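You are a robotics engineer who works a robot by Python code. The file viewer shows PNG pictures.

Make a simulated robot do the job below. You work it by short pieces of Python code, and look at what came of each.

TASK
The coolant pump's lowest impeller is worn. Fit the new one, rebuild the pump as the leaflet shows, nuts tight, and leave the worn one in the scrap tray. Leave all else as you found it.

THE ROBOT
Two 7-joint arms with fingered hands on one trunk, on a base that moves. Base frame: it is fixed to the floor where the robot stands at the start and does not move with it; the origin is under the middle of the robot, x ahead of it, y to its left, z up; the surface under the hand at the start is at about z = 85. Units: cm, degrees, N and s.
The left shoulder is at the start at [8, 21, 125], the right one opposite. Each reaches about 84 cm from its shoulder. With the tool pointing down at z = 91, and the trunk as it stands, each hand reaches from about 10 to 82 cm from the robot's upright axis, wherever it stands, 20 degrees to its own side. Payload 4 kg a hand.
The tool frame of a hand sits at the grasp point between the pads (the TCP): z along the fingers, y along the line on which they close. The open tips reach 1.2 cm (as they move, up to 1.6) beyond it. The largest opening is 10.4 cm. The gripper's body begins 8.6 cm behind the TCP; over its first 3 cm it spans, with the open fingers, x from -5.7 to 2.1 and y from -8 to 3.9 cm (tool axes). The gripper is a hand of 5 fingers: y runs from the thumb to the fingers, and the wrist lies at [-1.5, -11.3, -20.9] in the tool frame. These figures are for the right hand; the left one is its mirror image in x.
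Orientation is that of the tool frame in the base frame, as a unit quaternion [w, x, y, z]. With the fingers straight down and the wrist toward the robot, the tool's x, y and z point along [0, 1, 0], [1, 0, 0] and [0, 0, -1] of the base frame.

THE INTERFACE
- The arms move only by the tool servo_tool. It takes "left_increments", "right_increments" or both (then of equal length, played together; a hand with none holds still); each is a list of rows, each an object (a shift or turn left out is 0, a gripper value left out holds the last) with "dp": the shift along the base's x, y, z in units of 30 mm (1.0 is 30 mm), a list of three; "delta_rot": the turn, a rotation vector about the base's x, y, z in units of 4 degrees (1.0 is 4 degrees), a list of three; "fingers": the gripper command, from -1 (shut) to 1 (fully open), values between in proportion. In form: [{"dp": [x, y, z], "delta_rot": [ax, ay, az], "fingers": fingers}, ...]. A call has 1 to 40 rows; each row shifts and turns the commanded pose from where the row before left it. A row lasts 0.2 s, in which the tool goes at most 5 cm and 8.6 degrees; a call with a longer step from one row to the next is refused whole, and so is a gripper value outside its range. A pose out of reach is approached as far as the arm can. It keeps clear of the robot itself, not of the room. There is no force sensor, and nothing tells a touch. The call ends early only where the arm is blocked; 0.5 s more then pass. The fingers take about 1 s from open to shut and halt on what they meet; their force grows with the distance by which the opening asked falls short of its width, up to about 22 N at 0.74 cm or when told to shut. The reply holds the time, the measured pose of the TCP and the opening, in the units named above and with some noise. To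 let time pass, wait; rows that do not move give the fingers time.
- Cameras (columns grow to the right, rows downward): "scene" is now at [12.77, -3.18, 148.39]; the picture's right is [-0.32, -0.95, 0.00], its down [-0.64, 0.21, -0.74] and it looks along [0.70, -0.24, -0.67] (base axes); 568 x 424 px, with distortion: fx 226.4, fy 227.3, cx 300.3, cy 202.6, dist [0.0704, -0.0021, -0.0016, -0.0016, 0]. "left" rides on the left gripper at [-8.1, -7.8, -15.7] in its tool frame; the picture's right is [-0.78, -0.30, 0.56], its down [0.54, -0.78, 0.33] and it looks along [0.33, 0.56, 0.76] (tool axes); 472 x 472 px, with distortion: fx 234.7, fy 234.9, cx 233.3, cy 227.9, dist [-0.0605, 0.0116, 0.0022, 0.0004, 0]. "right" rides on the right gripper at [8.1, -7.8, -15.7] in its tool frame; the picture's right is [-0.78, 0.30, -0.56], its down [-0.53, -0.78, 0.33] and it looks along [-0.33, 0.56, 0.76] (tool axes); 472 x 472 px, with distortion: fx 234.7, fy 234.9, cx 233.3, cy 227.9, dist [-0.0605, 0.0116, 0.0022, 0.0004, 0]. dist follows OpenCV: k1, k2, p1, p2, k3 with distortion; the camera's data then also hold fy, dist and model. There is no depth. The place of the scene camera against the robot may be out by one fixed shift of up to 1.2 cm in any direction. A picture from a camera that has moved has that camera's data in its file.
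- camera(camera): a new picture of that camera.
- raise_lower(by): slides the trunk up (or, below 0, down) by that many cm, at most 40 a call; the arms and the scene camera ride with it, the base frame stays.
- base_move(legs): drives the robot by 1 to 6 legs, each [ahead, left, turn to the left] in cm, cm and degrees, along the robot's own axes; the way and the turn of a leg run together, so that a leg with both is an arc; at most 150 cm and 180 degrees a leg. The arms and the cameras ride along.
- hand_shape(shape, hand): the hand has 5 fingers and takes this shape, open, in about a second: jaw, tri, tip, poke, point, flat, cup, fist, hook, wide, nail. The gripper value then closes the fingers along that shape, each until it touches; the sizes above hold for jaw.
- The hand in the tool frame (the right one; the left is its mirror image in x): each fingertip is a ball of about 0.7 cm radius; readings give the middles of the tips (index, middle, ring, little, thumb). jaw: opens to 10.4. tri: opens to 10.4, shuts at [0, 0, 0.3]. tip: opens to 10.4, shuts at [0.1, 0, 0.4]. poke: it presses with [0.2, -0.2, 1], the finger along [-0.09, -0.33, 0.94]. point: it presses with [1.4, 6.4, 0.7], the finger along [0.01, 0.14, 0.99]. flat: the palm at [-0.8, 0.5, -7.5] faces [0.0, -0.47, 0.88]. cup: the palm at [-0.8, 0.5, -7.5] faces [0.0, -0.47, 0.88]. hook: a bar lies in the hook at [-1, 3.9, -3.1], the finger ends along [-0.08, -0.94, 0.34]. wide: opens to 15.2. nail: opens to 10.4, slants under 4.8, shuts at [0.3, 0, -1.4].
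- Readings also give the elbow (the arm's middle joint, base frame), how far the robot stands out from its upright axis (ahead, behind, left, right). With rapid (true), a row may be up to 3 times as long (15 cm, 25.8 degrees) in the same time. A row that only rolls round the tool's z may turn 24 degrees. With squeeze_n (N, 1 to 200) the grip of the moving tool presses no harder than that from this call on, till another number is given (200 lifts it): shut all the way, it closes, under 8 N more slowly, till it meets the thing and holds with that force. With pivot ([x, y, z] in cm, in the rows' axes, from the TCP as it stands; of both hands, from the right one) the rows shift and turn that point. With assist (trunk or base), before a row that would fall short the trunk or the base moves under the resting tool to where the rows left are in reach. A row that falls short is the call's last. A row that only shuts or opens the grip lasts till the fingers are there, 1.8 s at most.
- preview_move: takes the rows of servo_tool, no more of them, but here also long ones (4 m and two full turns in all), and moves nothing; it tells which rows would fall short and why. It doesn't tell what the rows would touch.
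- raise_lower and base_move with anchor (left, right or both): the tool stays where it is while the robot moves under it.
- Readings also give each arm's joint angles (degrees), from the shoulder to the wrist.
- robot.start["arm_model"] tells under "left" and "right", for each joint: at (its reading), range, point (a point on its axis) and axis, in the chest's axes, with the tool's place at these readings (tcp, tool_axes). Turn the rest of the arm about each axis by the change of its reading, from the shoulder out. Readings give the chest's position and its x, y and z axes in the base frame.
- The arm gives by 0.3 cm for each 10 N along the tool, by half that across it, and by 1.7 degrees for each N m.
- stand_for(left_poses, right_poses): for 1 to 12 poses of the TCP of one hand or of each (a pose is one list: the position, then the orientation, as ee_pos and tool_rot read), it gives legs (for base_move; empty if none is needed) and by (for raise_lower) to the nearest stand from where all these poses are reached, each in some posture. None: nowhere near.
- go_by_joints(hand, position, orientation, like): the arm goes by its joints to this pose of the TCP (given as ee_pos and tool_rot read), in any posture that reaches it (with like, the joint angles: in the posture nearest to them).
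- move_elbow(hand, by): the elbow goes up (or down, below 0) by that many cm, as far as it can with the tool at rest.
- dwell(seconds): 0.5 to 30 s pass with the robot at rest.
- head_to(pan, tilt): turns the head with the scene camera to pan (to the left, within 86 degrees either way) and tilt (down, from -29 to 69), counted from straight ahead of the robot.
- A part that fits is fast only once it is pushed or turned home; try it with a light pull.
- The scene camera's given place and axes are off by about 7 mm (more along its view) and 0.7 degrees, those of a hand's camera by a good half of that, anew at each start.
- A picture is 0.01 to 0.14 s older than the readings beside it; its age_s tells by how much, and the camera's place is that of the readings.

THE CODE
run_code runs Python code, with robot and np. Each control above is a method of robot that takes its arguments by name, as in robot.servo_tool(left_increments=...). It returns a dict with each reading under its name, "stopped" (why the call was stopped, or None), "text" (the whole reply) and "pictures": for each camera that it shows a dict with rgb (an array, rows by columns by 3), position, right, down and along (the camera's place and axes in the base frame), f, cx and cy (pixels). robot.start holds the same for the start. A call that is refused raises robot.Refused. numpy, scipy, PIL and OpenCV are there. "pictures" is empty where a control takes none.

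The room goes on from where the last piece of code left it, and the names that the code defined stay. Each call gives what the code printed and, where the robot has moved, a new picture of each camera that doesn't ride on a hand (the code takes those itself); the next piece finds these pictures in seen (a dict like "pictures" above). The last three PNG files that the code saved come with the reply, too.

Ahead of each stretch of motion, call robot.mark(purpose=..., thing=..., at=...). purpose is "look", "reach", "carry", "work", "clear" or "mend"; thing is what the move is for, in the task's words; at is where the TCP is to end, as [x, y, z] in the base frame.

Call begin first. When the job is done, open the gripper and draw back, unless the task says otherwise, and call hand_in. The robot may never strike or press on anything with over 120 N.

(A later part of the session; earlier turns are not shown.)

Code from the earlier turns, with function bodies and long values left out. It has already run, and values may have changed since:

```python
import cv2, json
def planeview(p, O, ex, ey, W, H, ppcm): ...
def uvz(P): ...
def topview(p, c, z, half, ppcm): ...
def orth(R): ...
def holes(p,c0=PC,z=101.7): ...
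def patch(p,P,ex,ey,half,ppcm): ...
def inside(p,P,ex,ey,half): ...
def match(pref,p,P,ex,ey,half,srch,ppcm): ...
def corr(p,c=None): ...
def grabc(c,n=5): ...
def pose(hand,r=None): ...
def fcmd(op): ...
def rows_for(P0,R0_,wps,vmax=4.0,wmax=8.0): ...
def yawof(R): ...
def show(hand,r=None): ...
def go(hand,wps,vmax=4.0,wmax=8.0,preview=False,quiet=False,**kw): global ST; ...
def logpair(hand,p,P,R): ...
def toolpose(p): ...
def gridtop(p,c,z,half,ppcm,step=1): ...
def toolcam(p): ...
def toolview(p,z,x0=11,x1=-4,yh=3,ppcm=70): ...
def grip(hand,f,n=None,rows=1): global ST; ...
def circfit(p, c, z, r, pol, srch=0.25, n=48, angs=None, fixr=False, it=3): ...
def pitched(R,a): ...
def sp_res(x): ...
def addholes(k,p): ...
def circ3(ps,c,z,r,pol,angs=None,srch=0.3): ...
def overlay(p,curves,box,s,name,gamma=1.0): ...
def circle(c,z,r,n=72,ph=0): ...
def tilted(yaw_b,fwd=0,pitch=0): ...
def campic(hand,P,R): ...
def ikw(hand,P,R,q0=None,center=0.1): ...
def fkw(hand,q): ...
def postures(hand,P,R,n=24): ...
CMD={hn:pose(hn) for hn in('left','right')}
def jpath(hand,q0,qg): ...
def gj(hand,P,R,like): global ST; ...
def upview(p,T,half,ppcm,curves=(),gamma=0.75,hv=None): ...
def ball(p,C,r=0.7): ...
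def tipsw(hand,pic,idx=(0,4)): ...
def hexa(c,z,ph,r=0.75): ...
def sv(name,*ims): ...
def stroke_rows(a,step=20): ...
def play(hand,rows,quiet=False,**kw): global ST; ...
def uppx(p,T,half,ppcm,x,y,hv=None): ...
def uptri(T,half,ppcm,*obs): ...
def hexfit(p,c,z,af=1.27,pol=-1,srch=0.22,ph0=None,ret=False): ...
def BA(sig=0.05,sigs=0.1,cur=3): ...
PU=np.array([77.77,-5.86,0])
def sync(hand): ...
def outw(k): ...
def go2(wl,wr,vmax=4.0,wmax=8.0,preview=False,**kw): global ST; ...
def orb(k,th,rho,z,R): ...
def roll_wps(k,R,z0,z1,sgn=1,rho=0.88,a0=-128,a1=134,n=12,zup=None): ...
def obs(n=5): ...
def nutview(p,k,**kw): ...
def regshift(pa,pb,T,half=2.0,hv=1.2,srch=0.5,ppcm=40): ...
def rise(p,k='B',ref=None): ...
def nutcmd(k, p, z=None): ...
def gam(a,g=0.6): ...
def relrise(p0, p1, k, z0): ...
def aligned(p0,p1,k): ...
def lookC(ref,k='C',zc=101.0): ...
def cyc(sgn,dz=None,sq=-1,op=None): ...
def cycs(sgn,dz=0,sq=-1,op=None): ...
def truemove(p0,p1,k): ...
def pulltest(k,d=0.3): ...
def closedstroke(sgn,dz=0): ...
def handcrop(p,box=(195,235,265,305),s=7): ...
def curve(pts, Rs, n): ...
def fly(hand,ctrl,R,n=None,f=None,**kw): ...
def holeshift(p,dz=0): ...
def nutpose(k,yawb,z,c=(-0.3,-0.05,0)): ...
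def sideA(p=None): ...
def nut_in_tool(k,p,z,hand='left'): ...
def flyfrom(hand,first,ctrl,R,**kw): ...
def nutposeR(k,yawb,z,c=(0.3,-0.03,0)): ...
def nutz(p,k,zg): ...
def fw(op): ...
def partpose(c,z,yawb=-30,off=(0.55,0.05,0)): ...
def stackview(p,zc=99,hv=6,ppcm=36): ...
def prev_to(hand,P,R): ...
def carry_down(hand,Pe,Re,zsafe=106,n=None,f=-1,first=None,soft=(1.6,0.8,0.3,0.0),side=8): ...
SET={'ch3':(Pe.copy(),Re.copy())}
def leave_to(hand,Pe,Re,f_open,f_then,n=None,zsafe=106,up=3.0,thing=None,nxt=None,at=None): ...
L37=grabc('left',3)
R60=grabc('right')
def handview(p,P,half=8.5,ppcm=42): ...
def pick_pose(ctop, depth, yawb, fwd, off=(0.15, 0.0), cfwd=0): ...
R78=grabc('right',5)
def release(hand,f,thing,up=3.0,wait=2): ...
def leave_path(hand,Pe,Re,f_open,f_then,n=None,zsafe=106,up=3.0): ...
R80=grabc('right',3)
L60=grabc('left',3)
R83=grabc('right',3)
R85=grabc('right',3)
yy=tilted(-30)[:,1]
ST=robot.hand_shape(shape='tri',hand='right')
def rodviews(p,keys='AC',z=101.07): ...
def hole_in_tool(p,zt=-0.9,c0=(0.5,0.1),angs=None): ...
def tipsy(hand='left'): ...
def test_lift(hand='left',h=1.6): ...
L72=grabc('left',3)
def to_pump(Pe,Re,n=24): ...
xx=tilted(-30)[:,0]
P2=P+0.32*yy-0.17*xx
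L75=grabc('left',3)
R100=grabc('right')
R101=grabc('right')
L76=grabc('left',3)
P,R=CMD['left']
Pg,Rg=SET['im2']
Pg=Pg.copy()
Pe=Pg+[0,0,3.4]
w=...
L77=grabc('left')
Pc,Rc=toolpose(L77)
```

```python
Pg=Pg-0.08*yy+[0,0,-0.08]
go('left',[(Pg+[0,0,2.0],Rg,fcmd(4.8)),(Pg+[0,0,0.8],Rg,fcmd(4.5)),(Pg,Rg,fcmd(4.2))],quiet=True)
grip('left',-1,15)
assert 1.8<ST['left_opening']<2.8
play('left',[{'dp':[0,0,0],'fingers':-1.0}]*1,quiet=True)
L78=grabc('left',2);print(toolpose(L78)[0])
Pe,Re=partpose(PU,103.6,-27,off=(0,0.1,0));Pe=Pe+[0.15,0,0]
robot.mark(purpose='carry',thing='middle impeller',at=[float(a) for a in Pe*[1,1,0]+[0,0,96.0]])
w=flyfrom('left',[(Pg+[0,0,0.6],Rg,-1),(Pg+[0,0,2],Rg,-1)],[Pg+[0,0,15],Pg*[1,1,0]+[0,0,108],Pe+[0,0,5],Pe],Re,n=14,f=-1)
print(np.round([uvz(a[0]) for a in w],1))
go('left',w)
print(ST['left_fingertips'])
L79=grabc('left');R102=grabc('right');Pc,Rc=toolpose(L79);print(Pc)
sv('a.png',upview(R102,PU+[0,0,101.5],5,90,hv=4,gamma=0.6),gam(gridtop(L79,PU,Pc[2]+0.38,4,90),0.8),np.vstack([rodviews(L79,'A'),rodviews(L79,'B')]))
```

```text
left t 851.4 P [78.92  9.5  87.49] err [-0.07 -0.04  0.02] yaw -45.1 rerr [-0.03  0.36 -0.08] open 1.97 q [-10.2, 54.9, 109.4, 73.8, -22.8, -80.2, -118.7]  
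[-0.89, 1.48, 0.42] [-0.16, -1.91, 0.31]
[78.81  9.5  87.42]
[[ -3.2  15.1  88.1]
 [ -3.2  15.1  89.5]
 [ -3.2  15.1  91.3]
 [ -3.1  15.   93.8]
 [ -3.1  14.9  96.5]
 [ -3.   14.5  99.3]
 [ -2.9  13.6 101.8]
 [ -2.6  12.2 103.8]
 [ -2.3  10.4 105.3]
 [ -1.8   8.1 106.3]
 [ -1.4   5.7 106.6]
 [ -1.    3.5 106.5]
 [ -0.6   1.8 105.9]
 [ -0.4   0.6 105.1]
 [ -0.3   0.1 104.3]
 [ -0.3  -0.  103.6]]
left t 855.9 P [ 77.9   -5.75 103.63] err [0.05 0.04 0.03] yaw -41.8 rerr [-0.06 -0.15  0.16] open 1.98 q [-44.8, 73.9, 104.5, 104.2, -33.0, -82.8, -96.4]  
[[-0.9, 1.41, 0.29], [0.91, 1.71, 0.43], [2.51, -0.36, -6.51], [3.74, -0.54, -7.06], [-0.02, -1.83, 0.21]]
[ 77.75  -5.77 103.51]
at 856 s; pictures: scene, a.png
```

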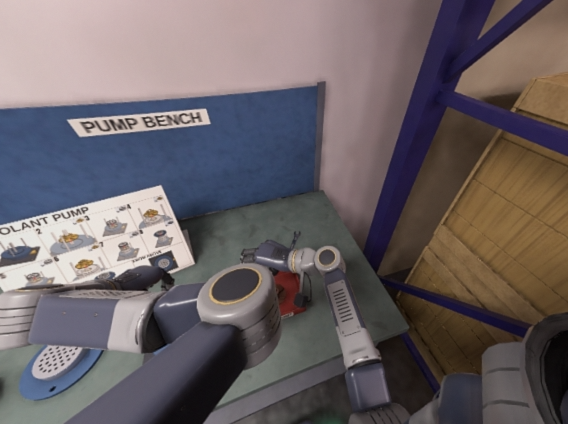

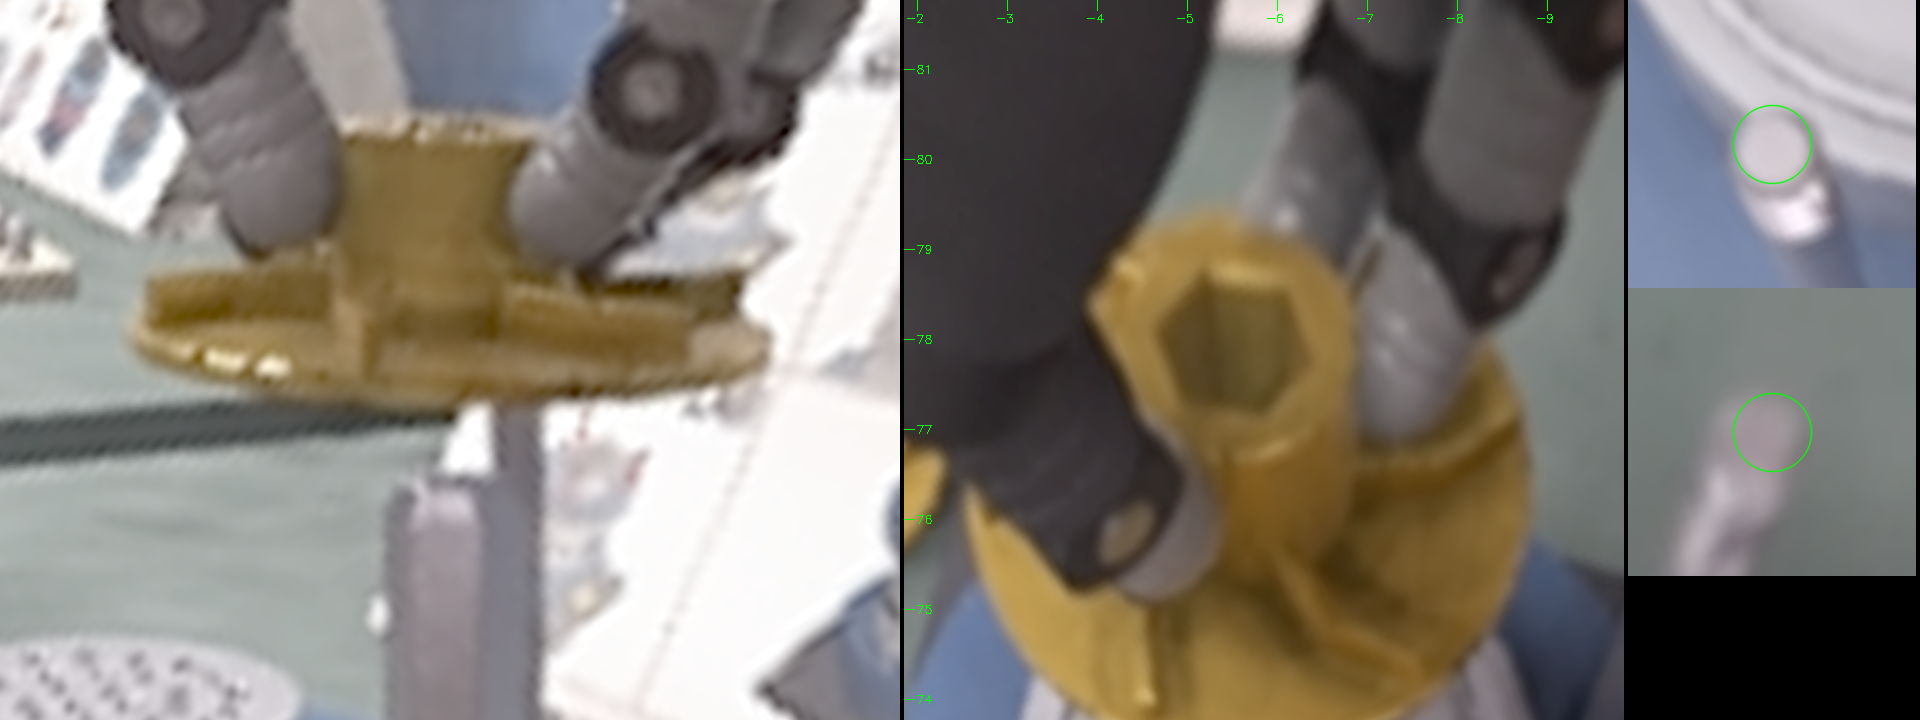

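```python
def tv(p,z,half=2.5,ppcm=100):
    q=toolcam(p);a=gam(planeview(q,[half,half,z],[-1,0,0],[0,-1,0],2*half,2*half,ppcm),0.8).copy()
    c=int(half*ppcm);cv2.circle(a,(c,c),int(1.35*ppcm),(0,255,0),1,cv2.LINE_AA);a[c,::3]=(0,255,0);a[::3,c]=(0,255,0);return a
sv('a.png',tv(L37,-0.4),tv(L60,-0.3),tv(L79,-0.4))
def disc_fit(p,zt):
    return circfit(toolcam(p),[0,0],zt+2.55,3.55,0,srch=0.5,angs=np.r_[np.arange(130,235,4)],fixr=True)
for p,zt in((L37,-0.4),(L60,-0.3),(L79,-0.4)):print(disc_fit(p,zt),toolpose(p)[0])
sv('b.png',np.vstack([rodviews(p,'AB') for p in (L37,L60,L79)]))
```

```text
(array([-0.1 ,  0.19,  2.15]), 3.55, np.float64(0.023794646100596673), 25) [ 77.63  -5.58 100.91]
(array([0.11, 0.16, 2.25]), 3.55, np.float64(0.02590680981690041), 26) [ 77.65  -5.73 103.53]
(array([0.26, 0.18, 2.15]), 3.55, np.float64(0.03137127413109342), 27) [ 77.75  -5.77 103.51]
at 856 s; pictures: a.png, b.png
```

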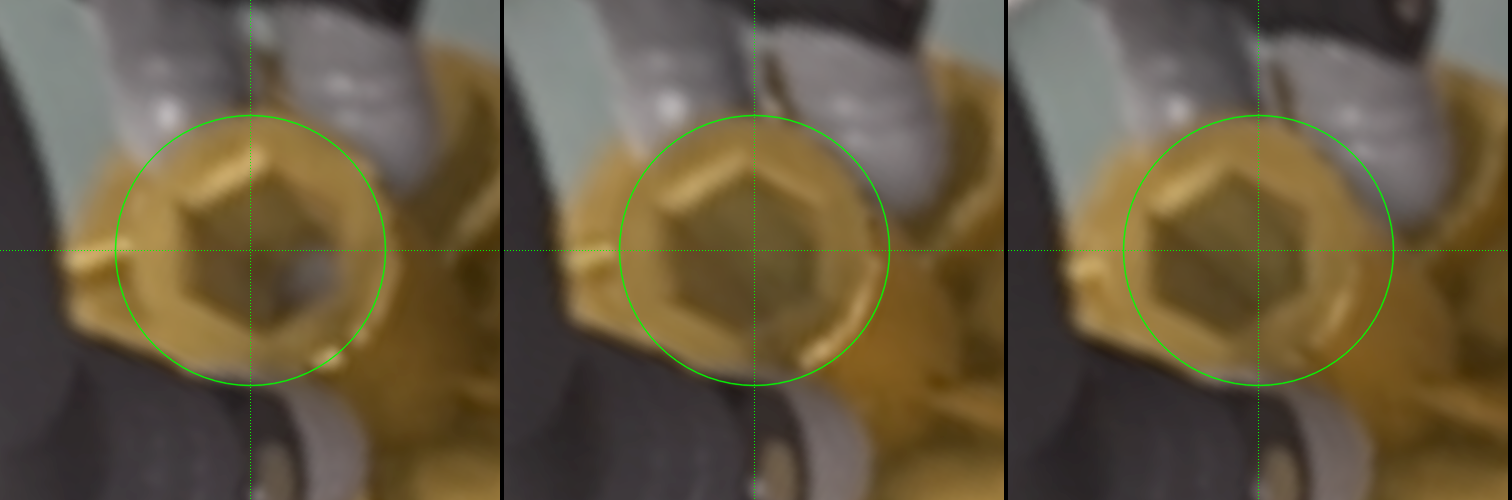

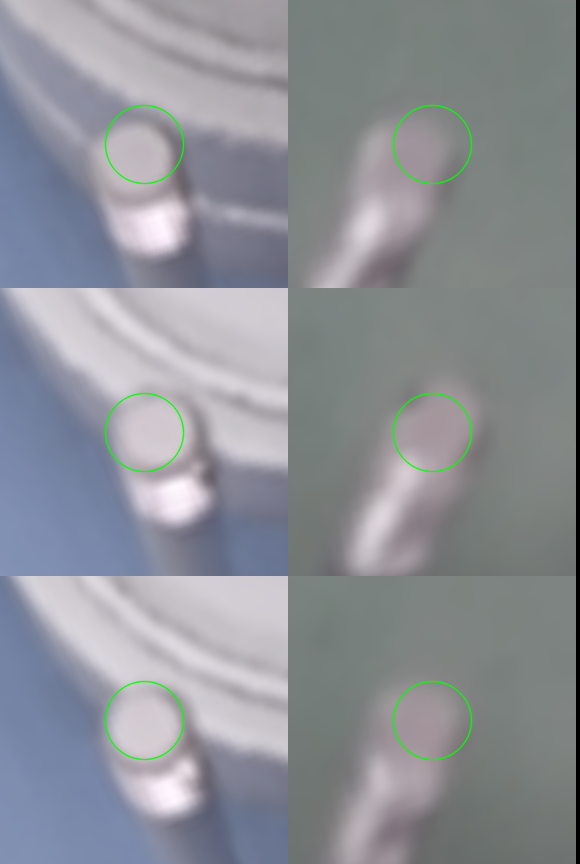

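```python
P,R=CMD['left']
P1=P+R@np.array([-0.32,-0.04,0])
go('left',[(P1+[0,0,-0.4],R,-1),(P1+[0,0,-0.8],R,-1),(P1+[0,0,-2.3],R,-1,0.3),(P1+[0,0,-3.4],R,-1,0.55)])
print(ST['left_fingertips'])
L80=grabc('left',3);R103=grabc('right',3)
sv('a.png',upview(R103,PU+[0,0,99],5,80,hv=4,gamma=0.6),tv(L80,-0.4))
```

```text
left t 858.0 P [ 77.64  -6.05 100.1 ] err [ 0.04 -0.05 -0.1 ] yaw -41.9 rerr [-0.31 -0.14  0.05] open 2.0 q [-45.3, 70.3, 108.8, 101.4, -28.1, -79.4, -98.2]  
[[-0.9, 1.41, 0.29], [0.91, 1.71, 0.43], [2.51, -0.36, -6.51], [3.74, -0.54, -7.06], [-0.02, -1.83, 0.21]]
at 858 s; pictures: scene, a.png
```

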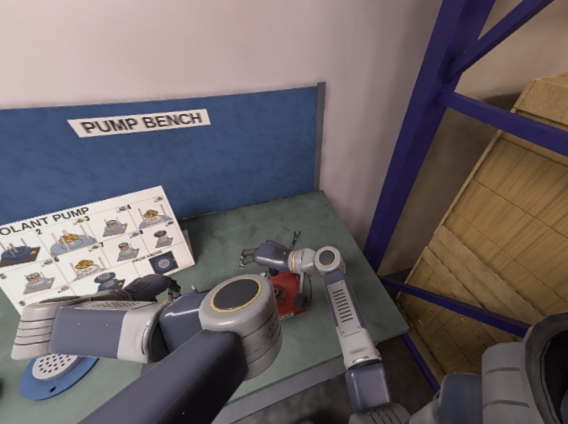

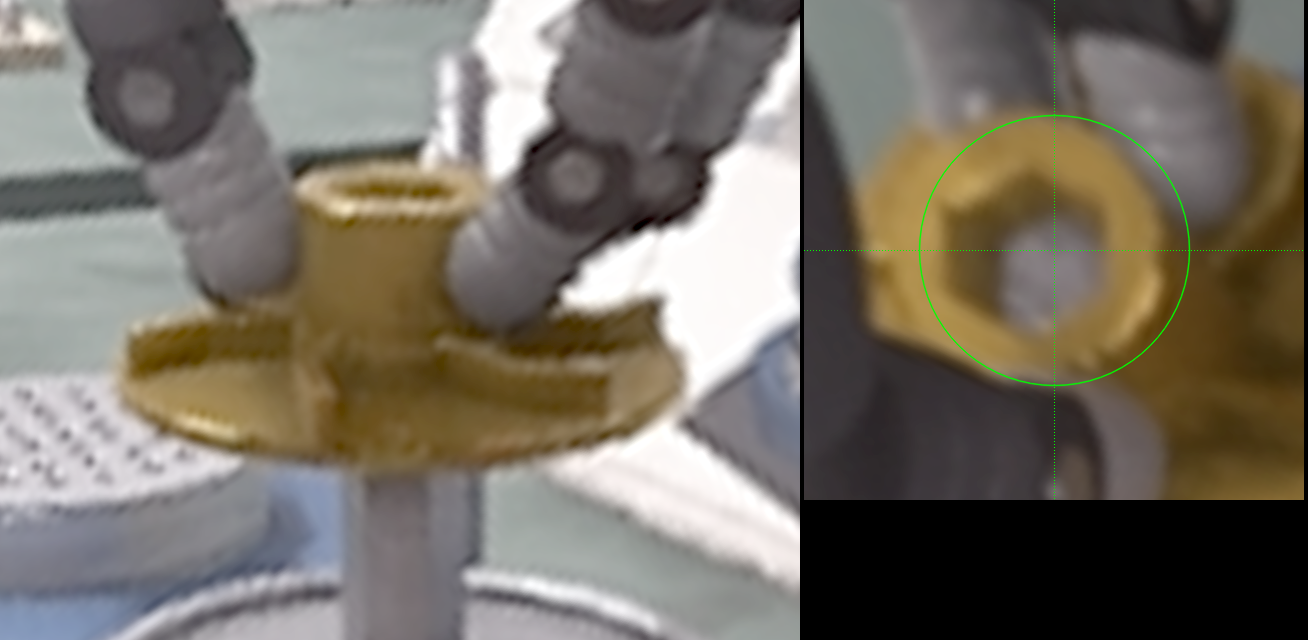

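```python
P,R=CMD['left']
Ps=P*[1,1,0]+[0,0,95.85]
go('left',[(Ps+[0,0,1.2],R,-1,1.2),(Ps+[0,0,0.5],R,-1),(Ps,R,-1,0.25)])
L81=grabc('left',2);print(toolpose(L81)[0])
release('left',fcmd(4.8),'middle impeller',up=7)
C2=np.array([78.25,45.3,87.85])
Pg,Rg=pick_pose(C2,0.78,20,1.5,off=(0.4,0.1));Pg=Pg+[0.25,0,0.1]
robot.mark(purpose='reach',thing='middle chamber',at=[float(a) for a in Pg])
P,R=CMD['left']
def from_pump(Pe,Re,f0,f1,n=18):
    P,R=CMD['left']
    return flyfrom('left',[(P+[0,0,1.0],R,f0),(P*[1,1,0]+[0,0,102.4],R,f0,2.4)],[P*[1,1,0]+[0,0,107],Pe*[1,1,0]+[0,0,106],Pe+[0,0,6],Pe],Re,n=n,f=f1)
w=from_pump(Pg+[0,0,2.8],Rg,fcmd(4.8),1.0)
go('left',w)
R104=grabc('right');L82=grabc('left');Pc,Rc=toolpose(L82);print(Pc,Pc-CMD['left'][0])
def chamber_xy(p,c0):
    a=circfit(p,c0,87.85,1.57,1,srch=0.5,angs=np.arange(0,360,10),fixr=True);return a
c=chamber_xy(L82,C2);print(c,Rc.T@(c[0]-(Pc-[0,0,2.8])))
sv('a.png',gam(gridtop(L82,C2,87.85,7,50),0.8),np.vstack([upview(p,PU+[0,0,95],8.5,45,hv=4,gamma=0.5) for p in (R80,R104)]))
```

```text
left t 859.6 P [77.67 -6.04 95.98] err [ 0.07 -0.04  0.13] yaw -41.9 rerr [-0.16 -0.2   0.05] open 2.03 q [-44.8, 65.9, 113.1, 96.2, -23.1, -74.8, -100.3]  
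[77.51 -6.11 96.02]
released [[-0.95, 3.05, 0.37], [0.93, 3.7, 0.38], [0.01, -3.32, 0.34]]
left t 868.0 P [78.49 44.82 89.97] err [ 0.05 -0.07  0.  ] yaw 4.9 rerr [ 0.03 -0.2  -0.06] open 9.69 q [47.0, 61.3, 94.5, 39.8, -30.5, -60.2, -92.7]  
[78.37 44.71 89.98] [-0.06 -0.18  0.02]
(array([78.28, 45.27, 87.85]), 1.57, np.float64(0.02682833938066087), 36) [ 0.56 -0.03 -0.67]
at 870 s; pictures: scene, a.png
```

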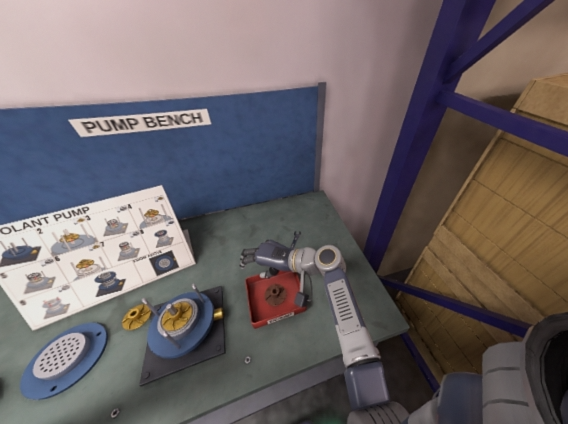

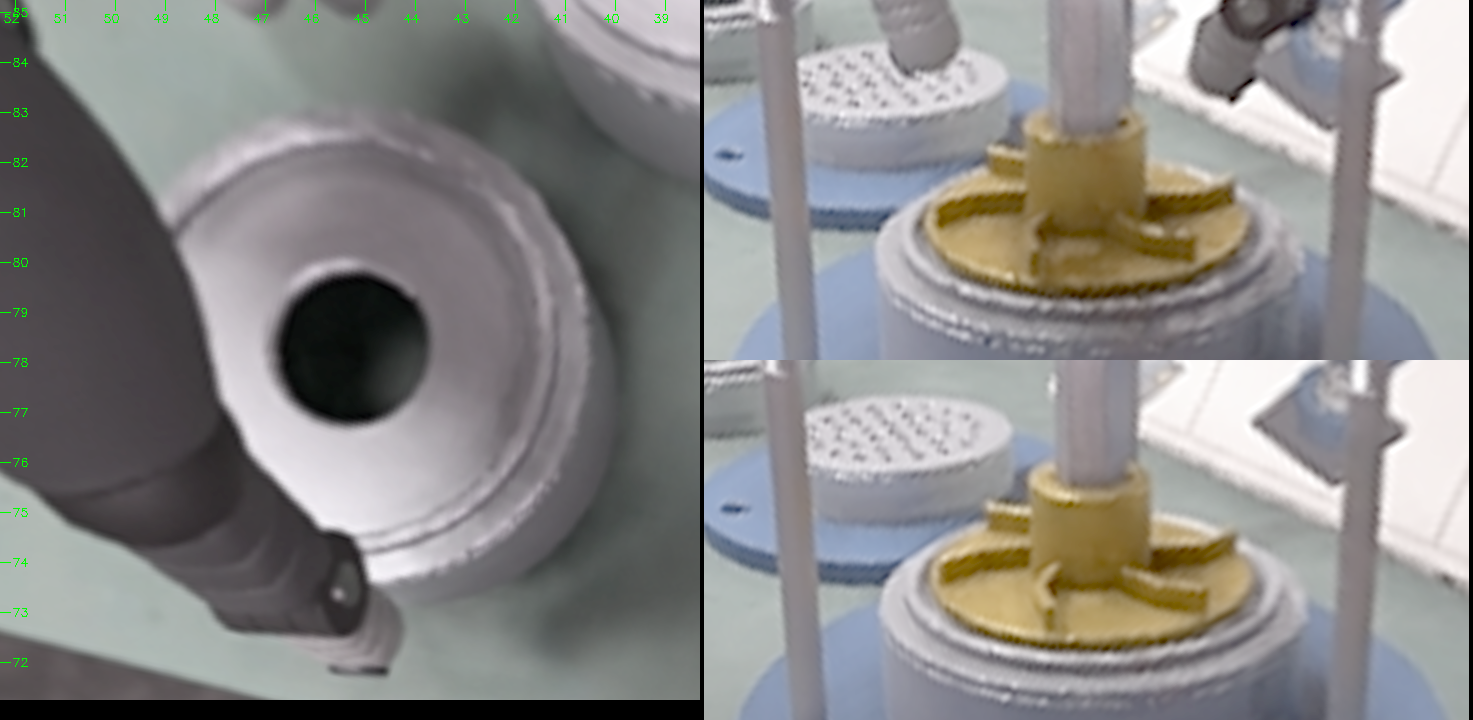

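```python
def take_chamber(Pg,Rg):
    go('left',[(Pg+[0,0,1.9],Rg,1.0),(Pg+[0,0,0.8],Rg,1.0),(Pg,Rg,1.0)],quiet=True)
    print(tipsy())
    grip('left',-1,200)
    play('left',[{'dp':[0,0,0],'fingers':-1.0}]*3,quiet=True)
    t=tipsy();print(t,ST['left_opening'])
    return t[2]>-5.17 and t[0]<5.5
Pg=Pg+Rg@np.array([0.14,-0.16,0])*[1,1,0]+[0,0,-0.12]
good=take_chamber(Pg,Rg)
L83=grabc('left',3);print(good,toolpose(L83)[0]-Pg)
Pe,Re=pick_pose([77.77,-5.86,105.4],0.8,-30,1.5,off=(0.55,0.25));Pe=Pe+[0.15,0,0]
if good:
    robot.mark(purpose='carry',thing='middle chamber',at=[float(a) for a in Pe*[1,1,0]+[0,0,95.6]])
    print(test_lift())
L84=grabc('left',3)
sv('a.png',*[cv2.resize(gam(p['rgb'][190:360,160:330],0.7),None,fx=3.5,fy=3.5,interpolation=cv2.INTER_CUBIC) for p in (L72,L83,L84)])
```

```text
[ 5.84  5.94 -5.86]
left t 874.1 P [78.26 44.85 87.21] err [-0.   -0.17  0.16] yaw 5.1 rerr [-0.05 -0.29  0.1 ] open 9.3 q [51.0, 58.8, 93.6, 32.5, -29.7, -55.9, -93.1]  
[-1.01, 5.51, 0.36] [0.0, -5.1, 0.29]
[ 5.51  5.45 -5.15] 9.21
False [-0.07 -0.11  0.12]
at 875 s; pictures: scene, a.png
```

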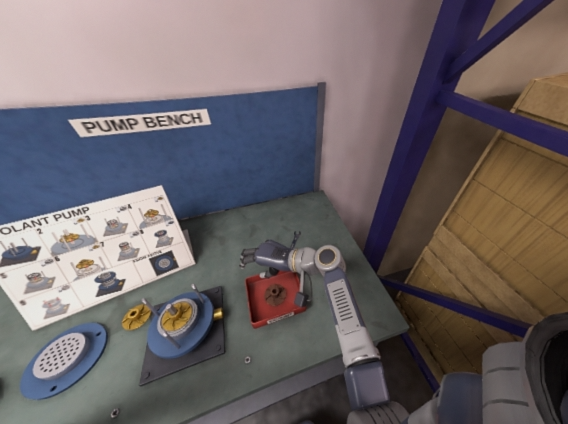

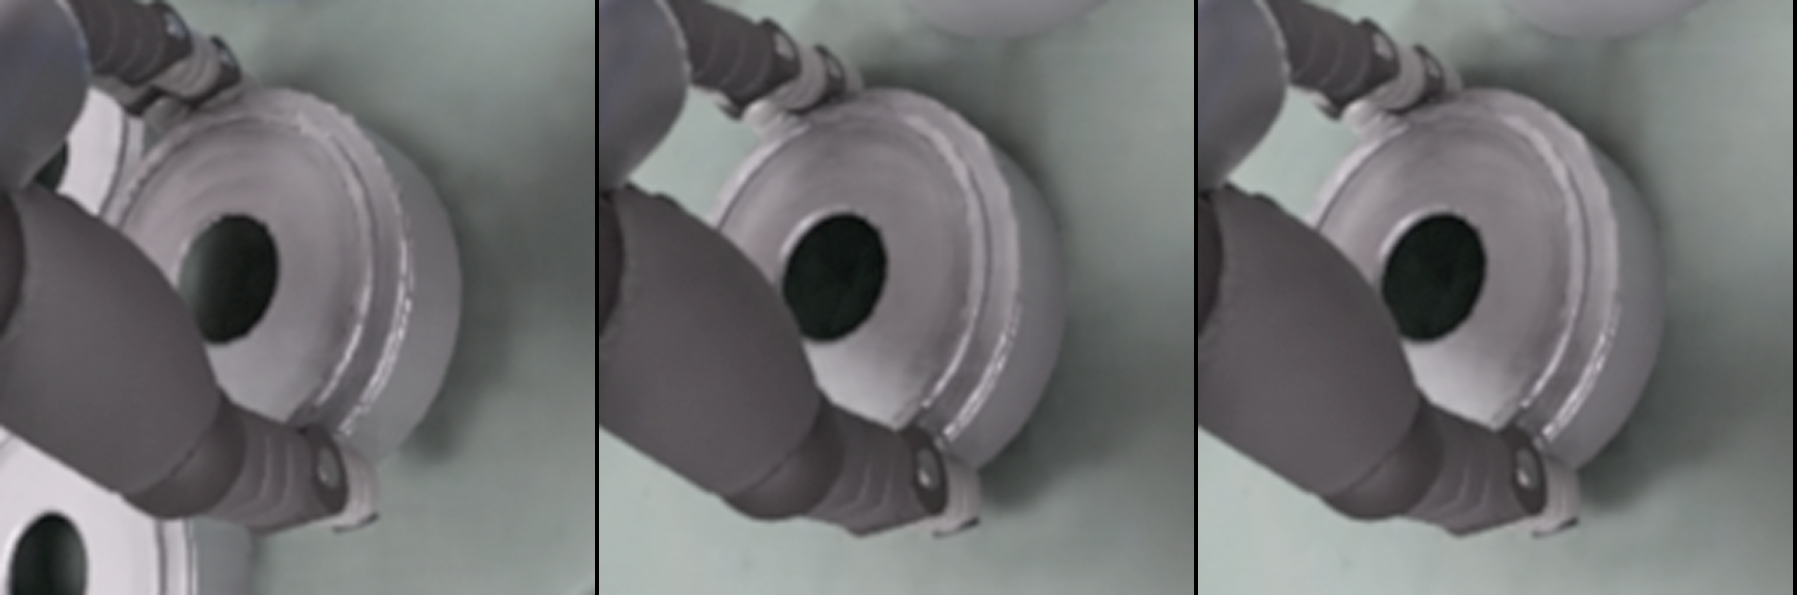

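```python
def regrip(dx=-0.22,dy=0.22,dz=-0.08):
    P,R=CMD['left'];P1=P+R@np.array([dx,dy,0])*[1,1,0]+[0,0,dz]
    go('left',[(P,R,1.0)],quiet=True)
    for i in range(3):
        if tipsy()[2]<-5.75:break
        play('left',[{'dp':[0,0,0],'fingers':1.0}]*1,quiet=True)
    go('left',[(P1,R,1.0),(P1,R,1.0)],quiet=True);print(tipsy())
    grip('left',-1,200)
    play('left',[{'dp':[0,0,0],'fingers':-1.0}]*3,quiet=True)
    t=tipsy();print(t,ST['left_opening'])
    return t[2]>-5.17 and t[0]<5.42
robot.mark(purpose='mend',thing='middle chamber',at=[float(a) for a in CMD['left'][0]])
good=regrip()
L83=grabc('left',3);print(good,toolpose(L83)[0]-Pg)
if good:
    robot.mark(purpose='carry',thing='middle chamber',at=[float(a) for a in Pe*[1,1,0]+[0,0,95.6]])
    print(test_lift())
L84=grabc('left',3)
sv('a.png',*[cv2.resize(gam(p['rgb'][190:360,160:330],0.7),None,fx=3.5,fy=3.5,interpolation=cv2.INTER_CUBIC) for p in (L72,L83,L84)])
```

```text
[ 5.    5.84 -5.44]
left t 884.4 P [78.46 44.85 87.03] err [-0.04  0.03  0.06] yaw 4.9 rerr [-0.07  0.04 -0.06] open 9.19 q [50.7, 58.7, 93.5, 32.4, -29.8, -55.5, -92.8]  
[-0.83, 5.2, 0.42] [-0.07, -5.44, 0.35]
[ 5.07  5.31 -5.07] 9.17
True [ 0.15 -0.23  0.08]
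tips [ 5.07  5.31 -5.07] [ 5.07  5.4  -5.09]
True
at 886 s; pictures: scene, a.png
```

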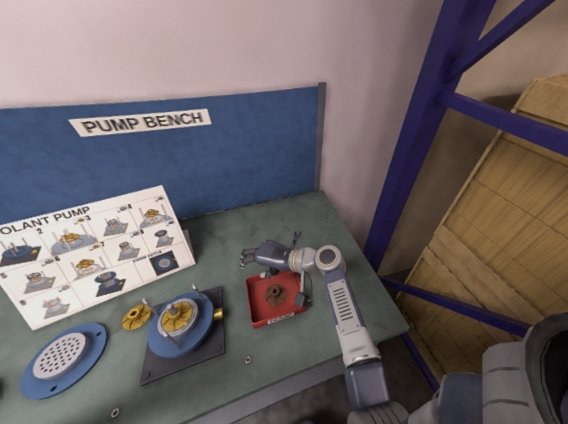

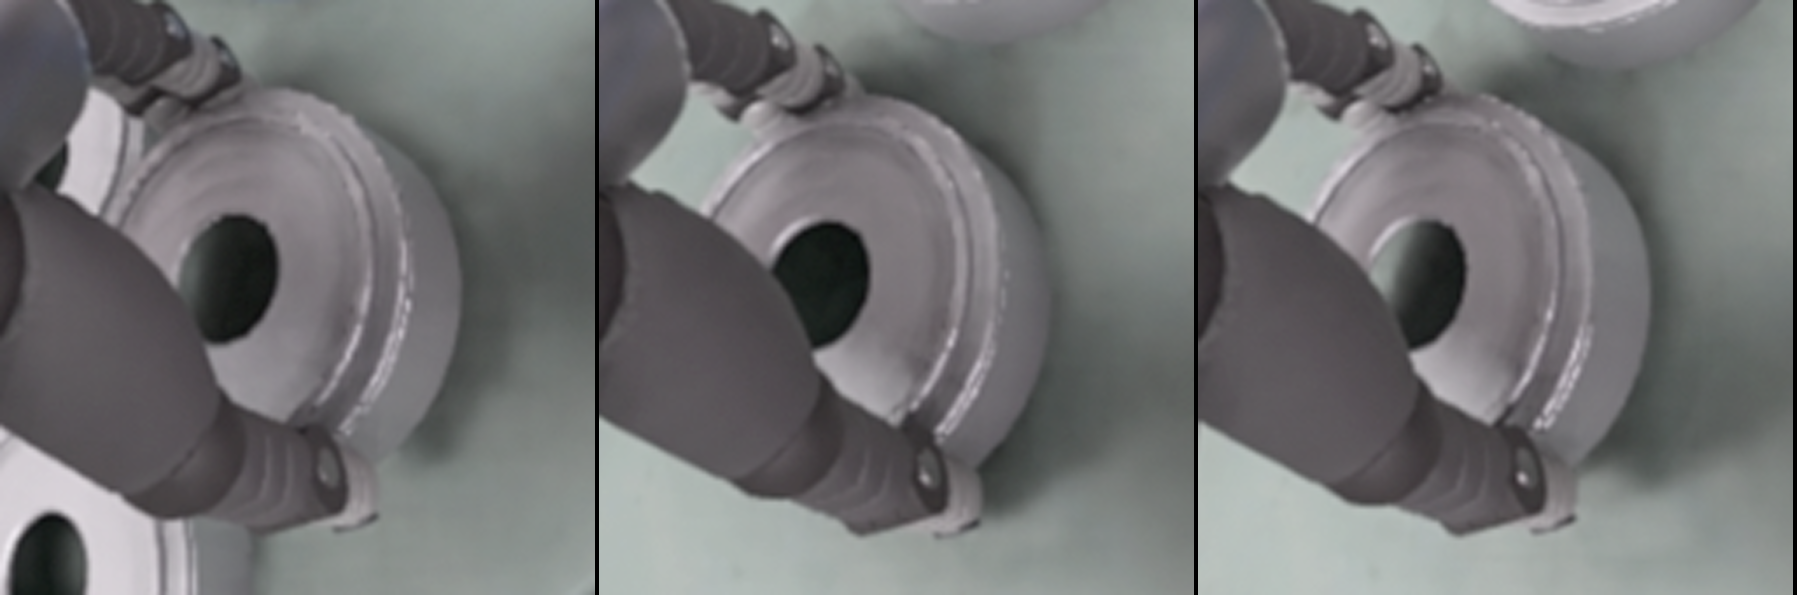

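```python
Re=tilted(-30,1.5,3.5)
Pe=np.array([77.77,-5.86,104.7])-Re@np.array([0.7,0.2,0])*[1,1,0]+[0.2,0,0]
w=to_pump(Pe,Re,n=26)
go('left',w)
print(tipsy())
L85=grabc('left');R105=grabc('right');Pc,Rc=toolpose(L85);print(Pc,Pc-Pe)
sv('a.png',upview(R105,PU+[0,0,102],8.5,55,hv=6,gamma=0.55),gam(gridtop(L85,PU,Pc[2]+0.8,6,55),0.7),np.vstack([rodviews(L85,'A'),rodviews(L85,'B')]))
```

```text
left t 893.1 P [ 77.28  -6.45 104.75] err [-0.06 -0.24  0.05] yaw -45.1 rerr [-0.2   0.32 -0.13] open 9.2 q [-48.1, 73.8, 103.8, 107.5, -31.4, -83.5, -99.6]  
[ 5.01  5.32 -5.07]
[ 76.97  -6.41 104.79] [-0.37 -0.2   0.09]
at 893 s; pictures: scene, a.png
```

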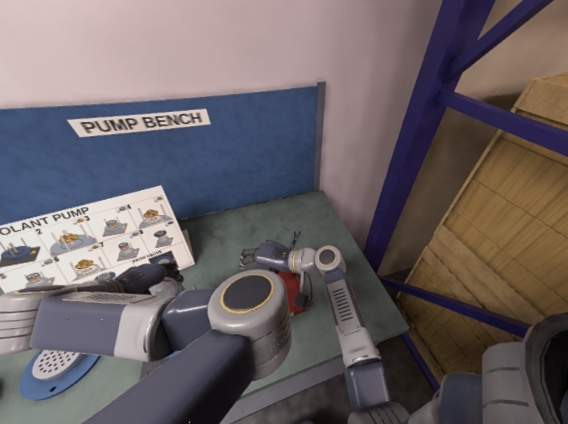

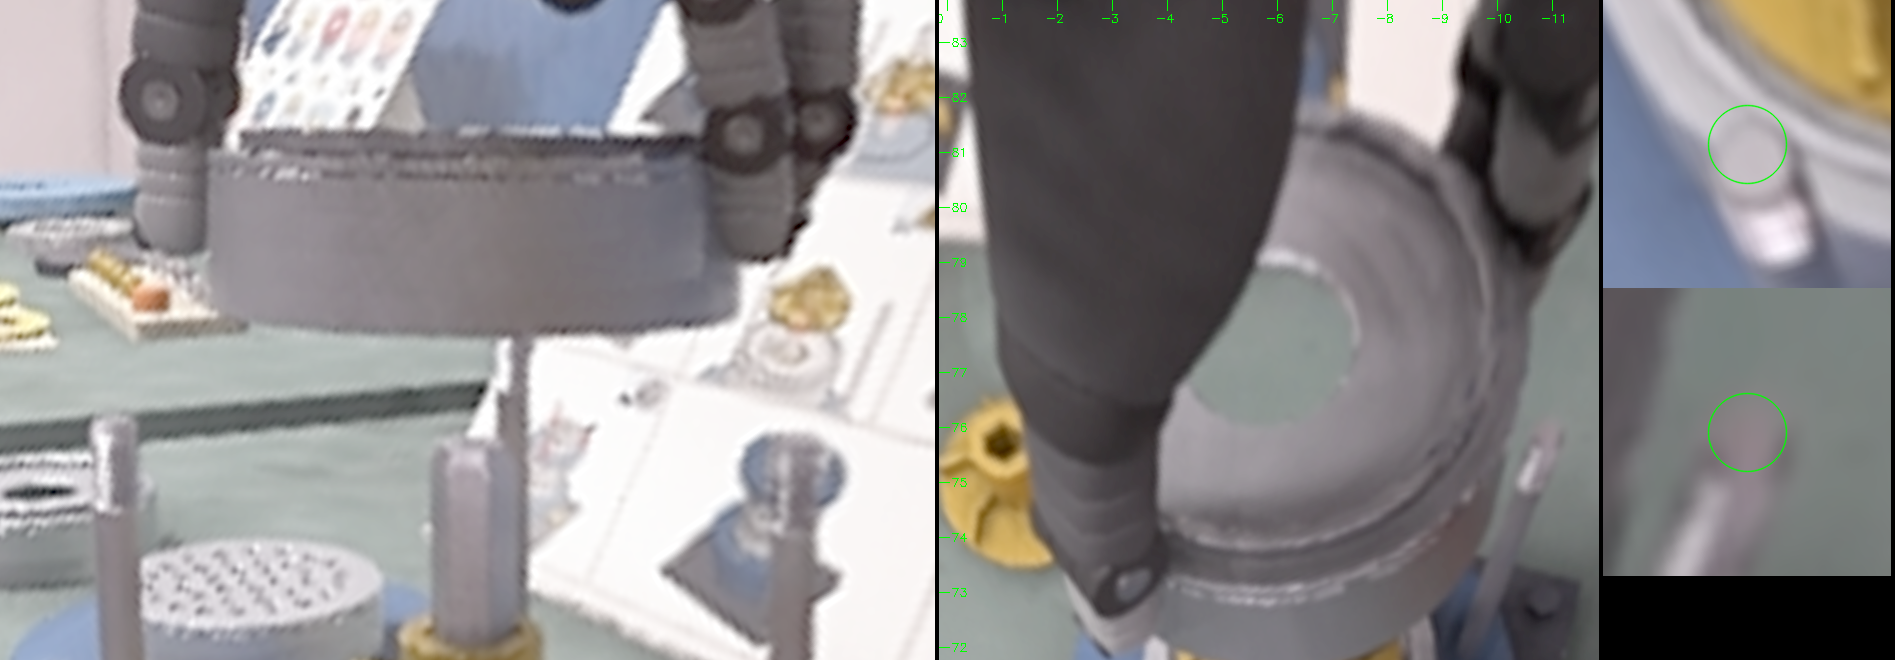

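```python
P,R=CMD['left']
P1=P+0.15*xx+0.05*yy;P1[2]=97.2
go('left',[(P1+[0,0,6.0],R,-1),(P1+[0,0,1.5],R,-1,1.5),(P1,R,-1,0.8)])
print(tipsy())
L86=grabc('left');R106=grabc('right');Pc,Rc=toolpose(L86);print(Pc,Pc-P1)
sv('a.png',upview(R106,PU+[0,0,97],8.5,55,hv=6,gamma=0.5),gam(gridtop(L86,PU,Pc[2]+0.8,6,55),0.7),np.vstack([rodviews(L86,'A'),rodviews(L86,'B')]))
```

```text
left t 894.7 P [77.37 -6.09 97.22] err [-0.11  0.05  0.02] yaw -45.0 rerr [-0.1   0.36  0.03] open 9.2 q [-47.0, 66.0, 112.1, 99.6, -21.7, -76.5, -103.6]  
[ 5.01  5.32 -5.07]
[77.21 -6.05 97.17] [-0.26  0.09 -0.03]
at 895 s; pictures: scene, a.png
```

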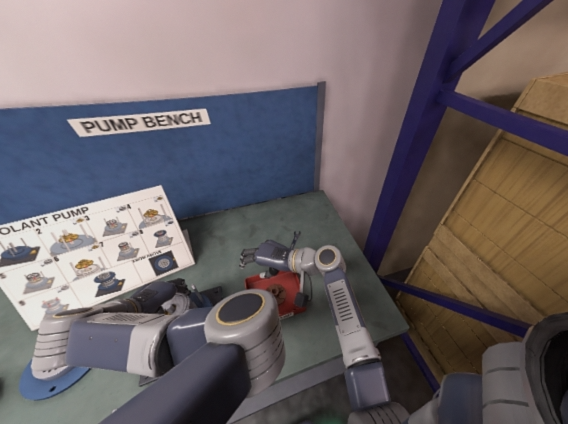

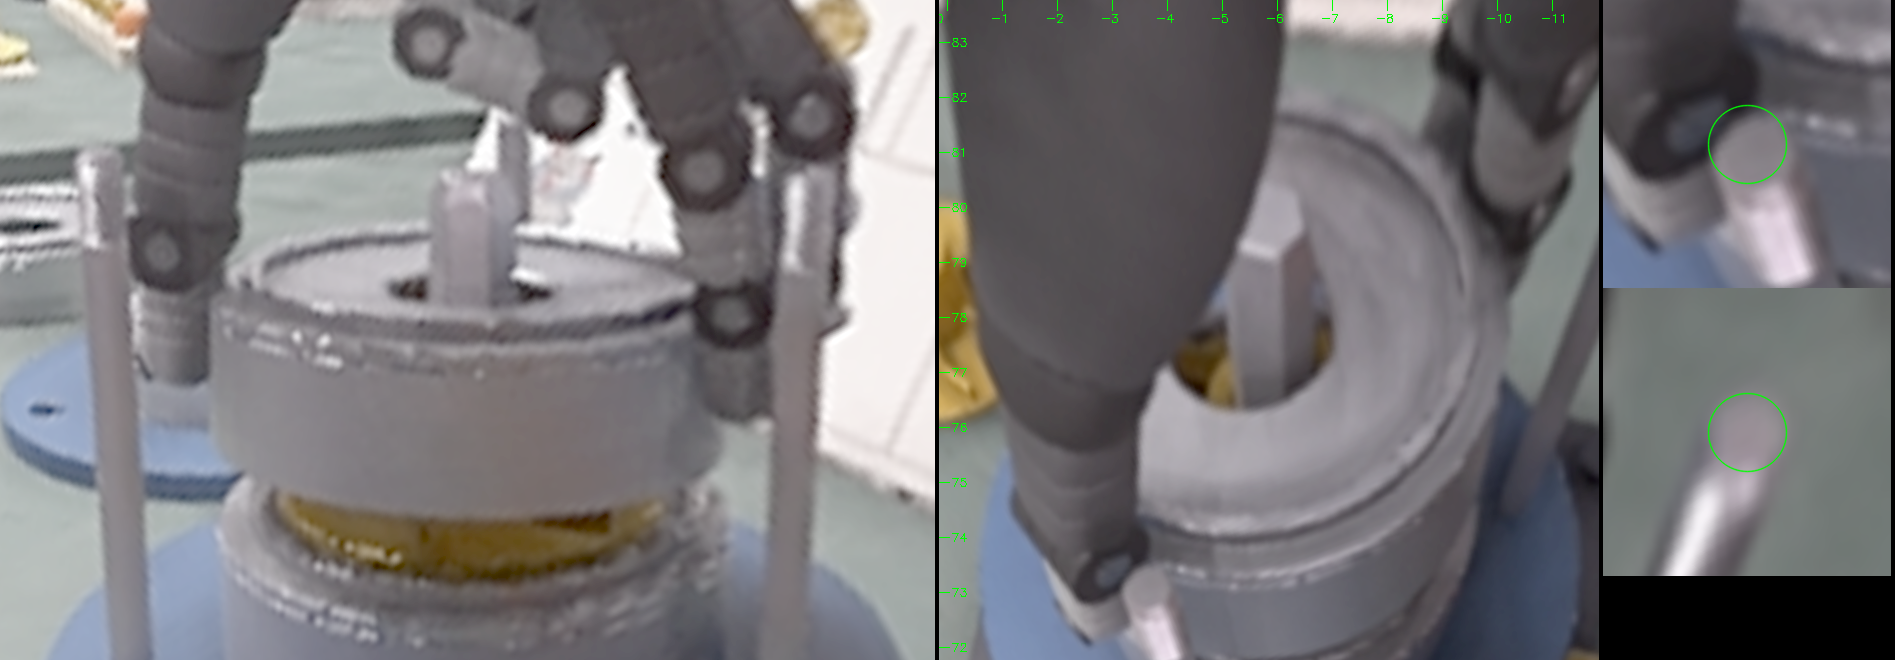

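```python
P,R=CMD['left']
P2=P+0.1*yy-0.2*xx
go('left',[(P2+[0,0,-0.4],R,-1),(P2+[0,0,-0.8],R,-1),(P2+[0,0,-1.8],R,-1,0.25)])
print(tipsy())
L87=grabc('left',3);R107=grabc('right');Pc,Rc=toolpose(L87);print(Pc,Pc-CMD['left'][0])
sv('a.png',np.vstack([upview(p,PU+[0,0,95.5],8.5,55,hv=4,gamma=0.5) for p in (R78,R107)]),cv2.resize(gam(L87['rgb'][190:360,160:330],0.7),None,fx=4,fy=4,interpolation=cv2.INTER_CUBIC))
```

```text
left t 896.2 P [77.23 -6.52 95.6 ] err [-0.18 -0.17  0.2 ] yaw -45.1 rerr [-0.22  0.06 -0.13] open 9.19 q [-47.4, 64.5, 114.1, 97.4, -19.5, -74.1, -104.7]  
[ 5.01  5.25 -5.07]
[77.14 -6.42 95.57] [-0.27 -0.07  0.17]
at 896 s; pictures: scene, a.png
```

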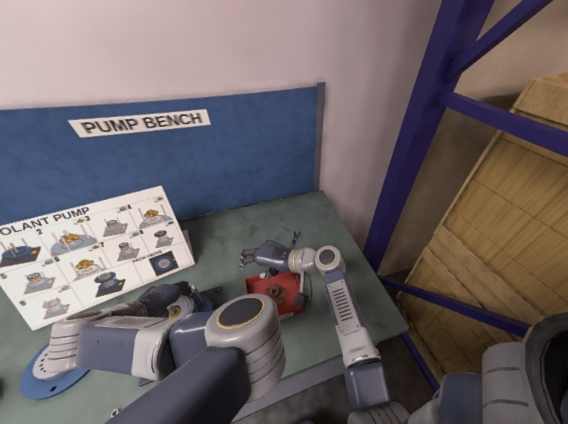

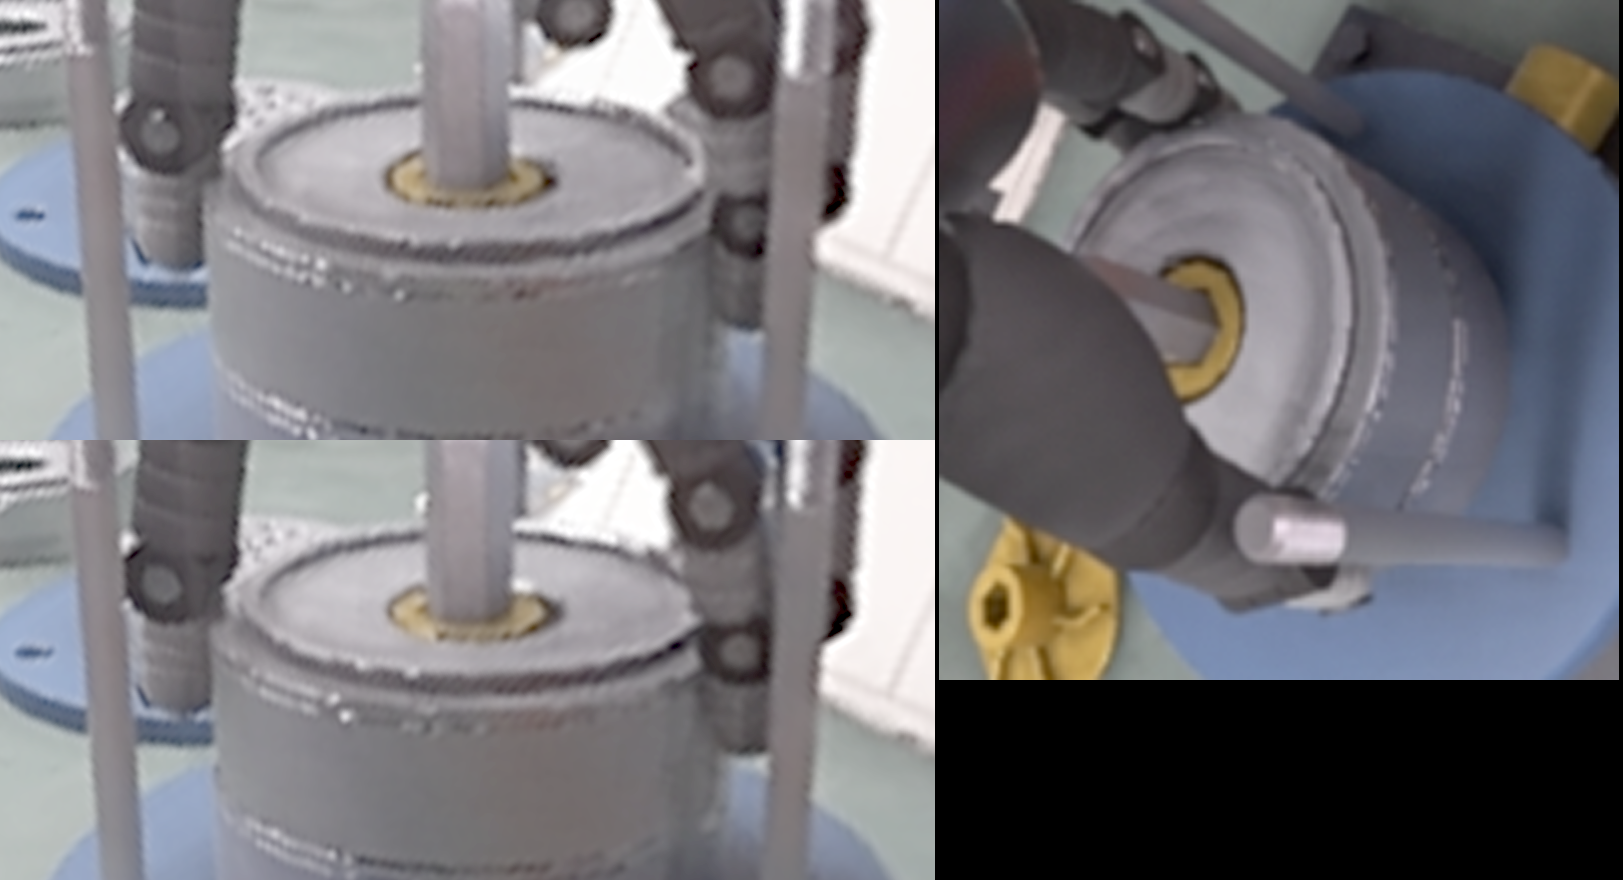

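```python
release('left',1.0,'middle chamber',up=7)
P,R=CMD['left']
Pg,Rg=SET['im3'];Pg=Pg.copy()
robot.mark(purpose='reach',thing='top impeller',at=[float(a) for a in Pg])
go('left',[(P+[0,0,1.0],R,1.0),(P*[1,1,0]+[0,0,102.4],R,1.0,2.2)],quiet=True)
L88=grabc('left',3);P,R=CMD['left']
Pe=Pg+[0,0,3.4]
w=fly('left',[P*[1,1,0]+[0,0,106.5],Pe*[1,1,0]+[0,0,107],Pe+[0,0,5],Pe],Rg,n=11,f=fcmd(4.8))
go('left',w)
L89=grabc('left');R108=grabc('right');Pc,Rc=toolpose(L89);print(Pc,Pc-Pe)
sv('a.png',gam(gridtop(L89,Pg,87.85,3,120),0.8),gam(gridtop(L88,PU,100.1,2,180),0.8))
sv('b.png',np.vstack([upview(p,PU+[0,0,94.5],8.5,55,hv=5,gamma=0.5) for p in (R60,R108)]))
```

```text
released [[-0.87, 5.77, 0.4], [0.8, 5.91, 0.43], [-0.06, -5.97, 0.07]]
left t 901.8 P [89.68  6.15 91.01] err [ 0.14 -0.01  0.06] yaw -45.0 rerr [-0.09  0.21  0.03] open 4.72 q [-4.4, 61.5, 98.9, 55.2, -30.6, -70.9, -102.4]  
[89.58  6.26 91.11] [0.04 0.11 0.16]
at 902 s; pictures: scene, a.png, b.png
```

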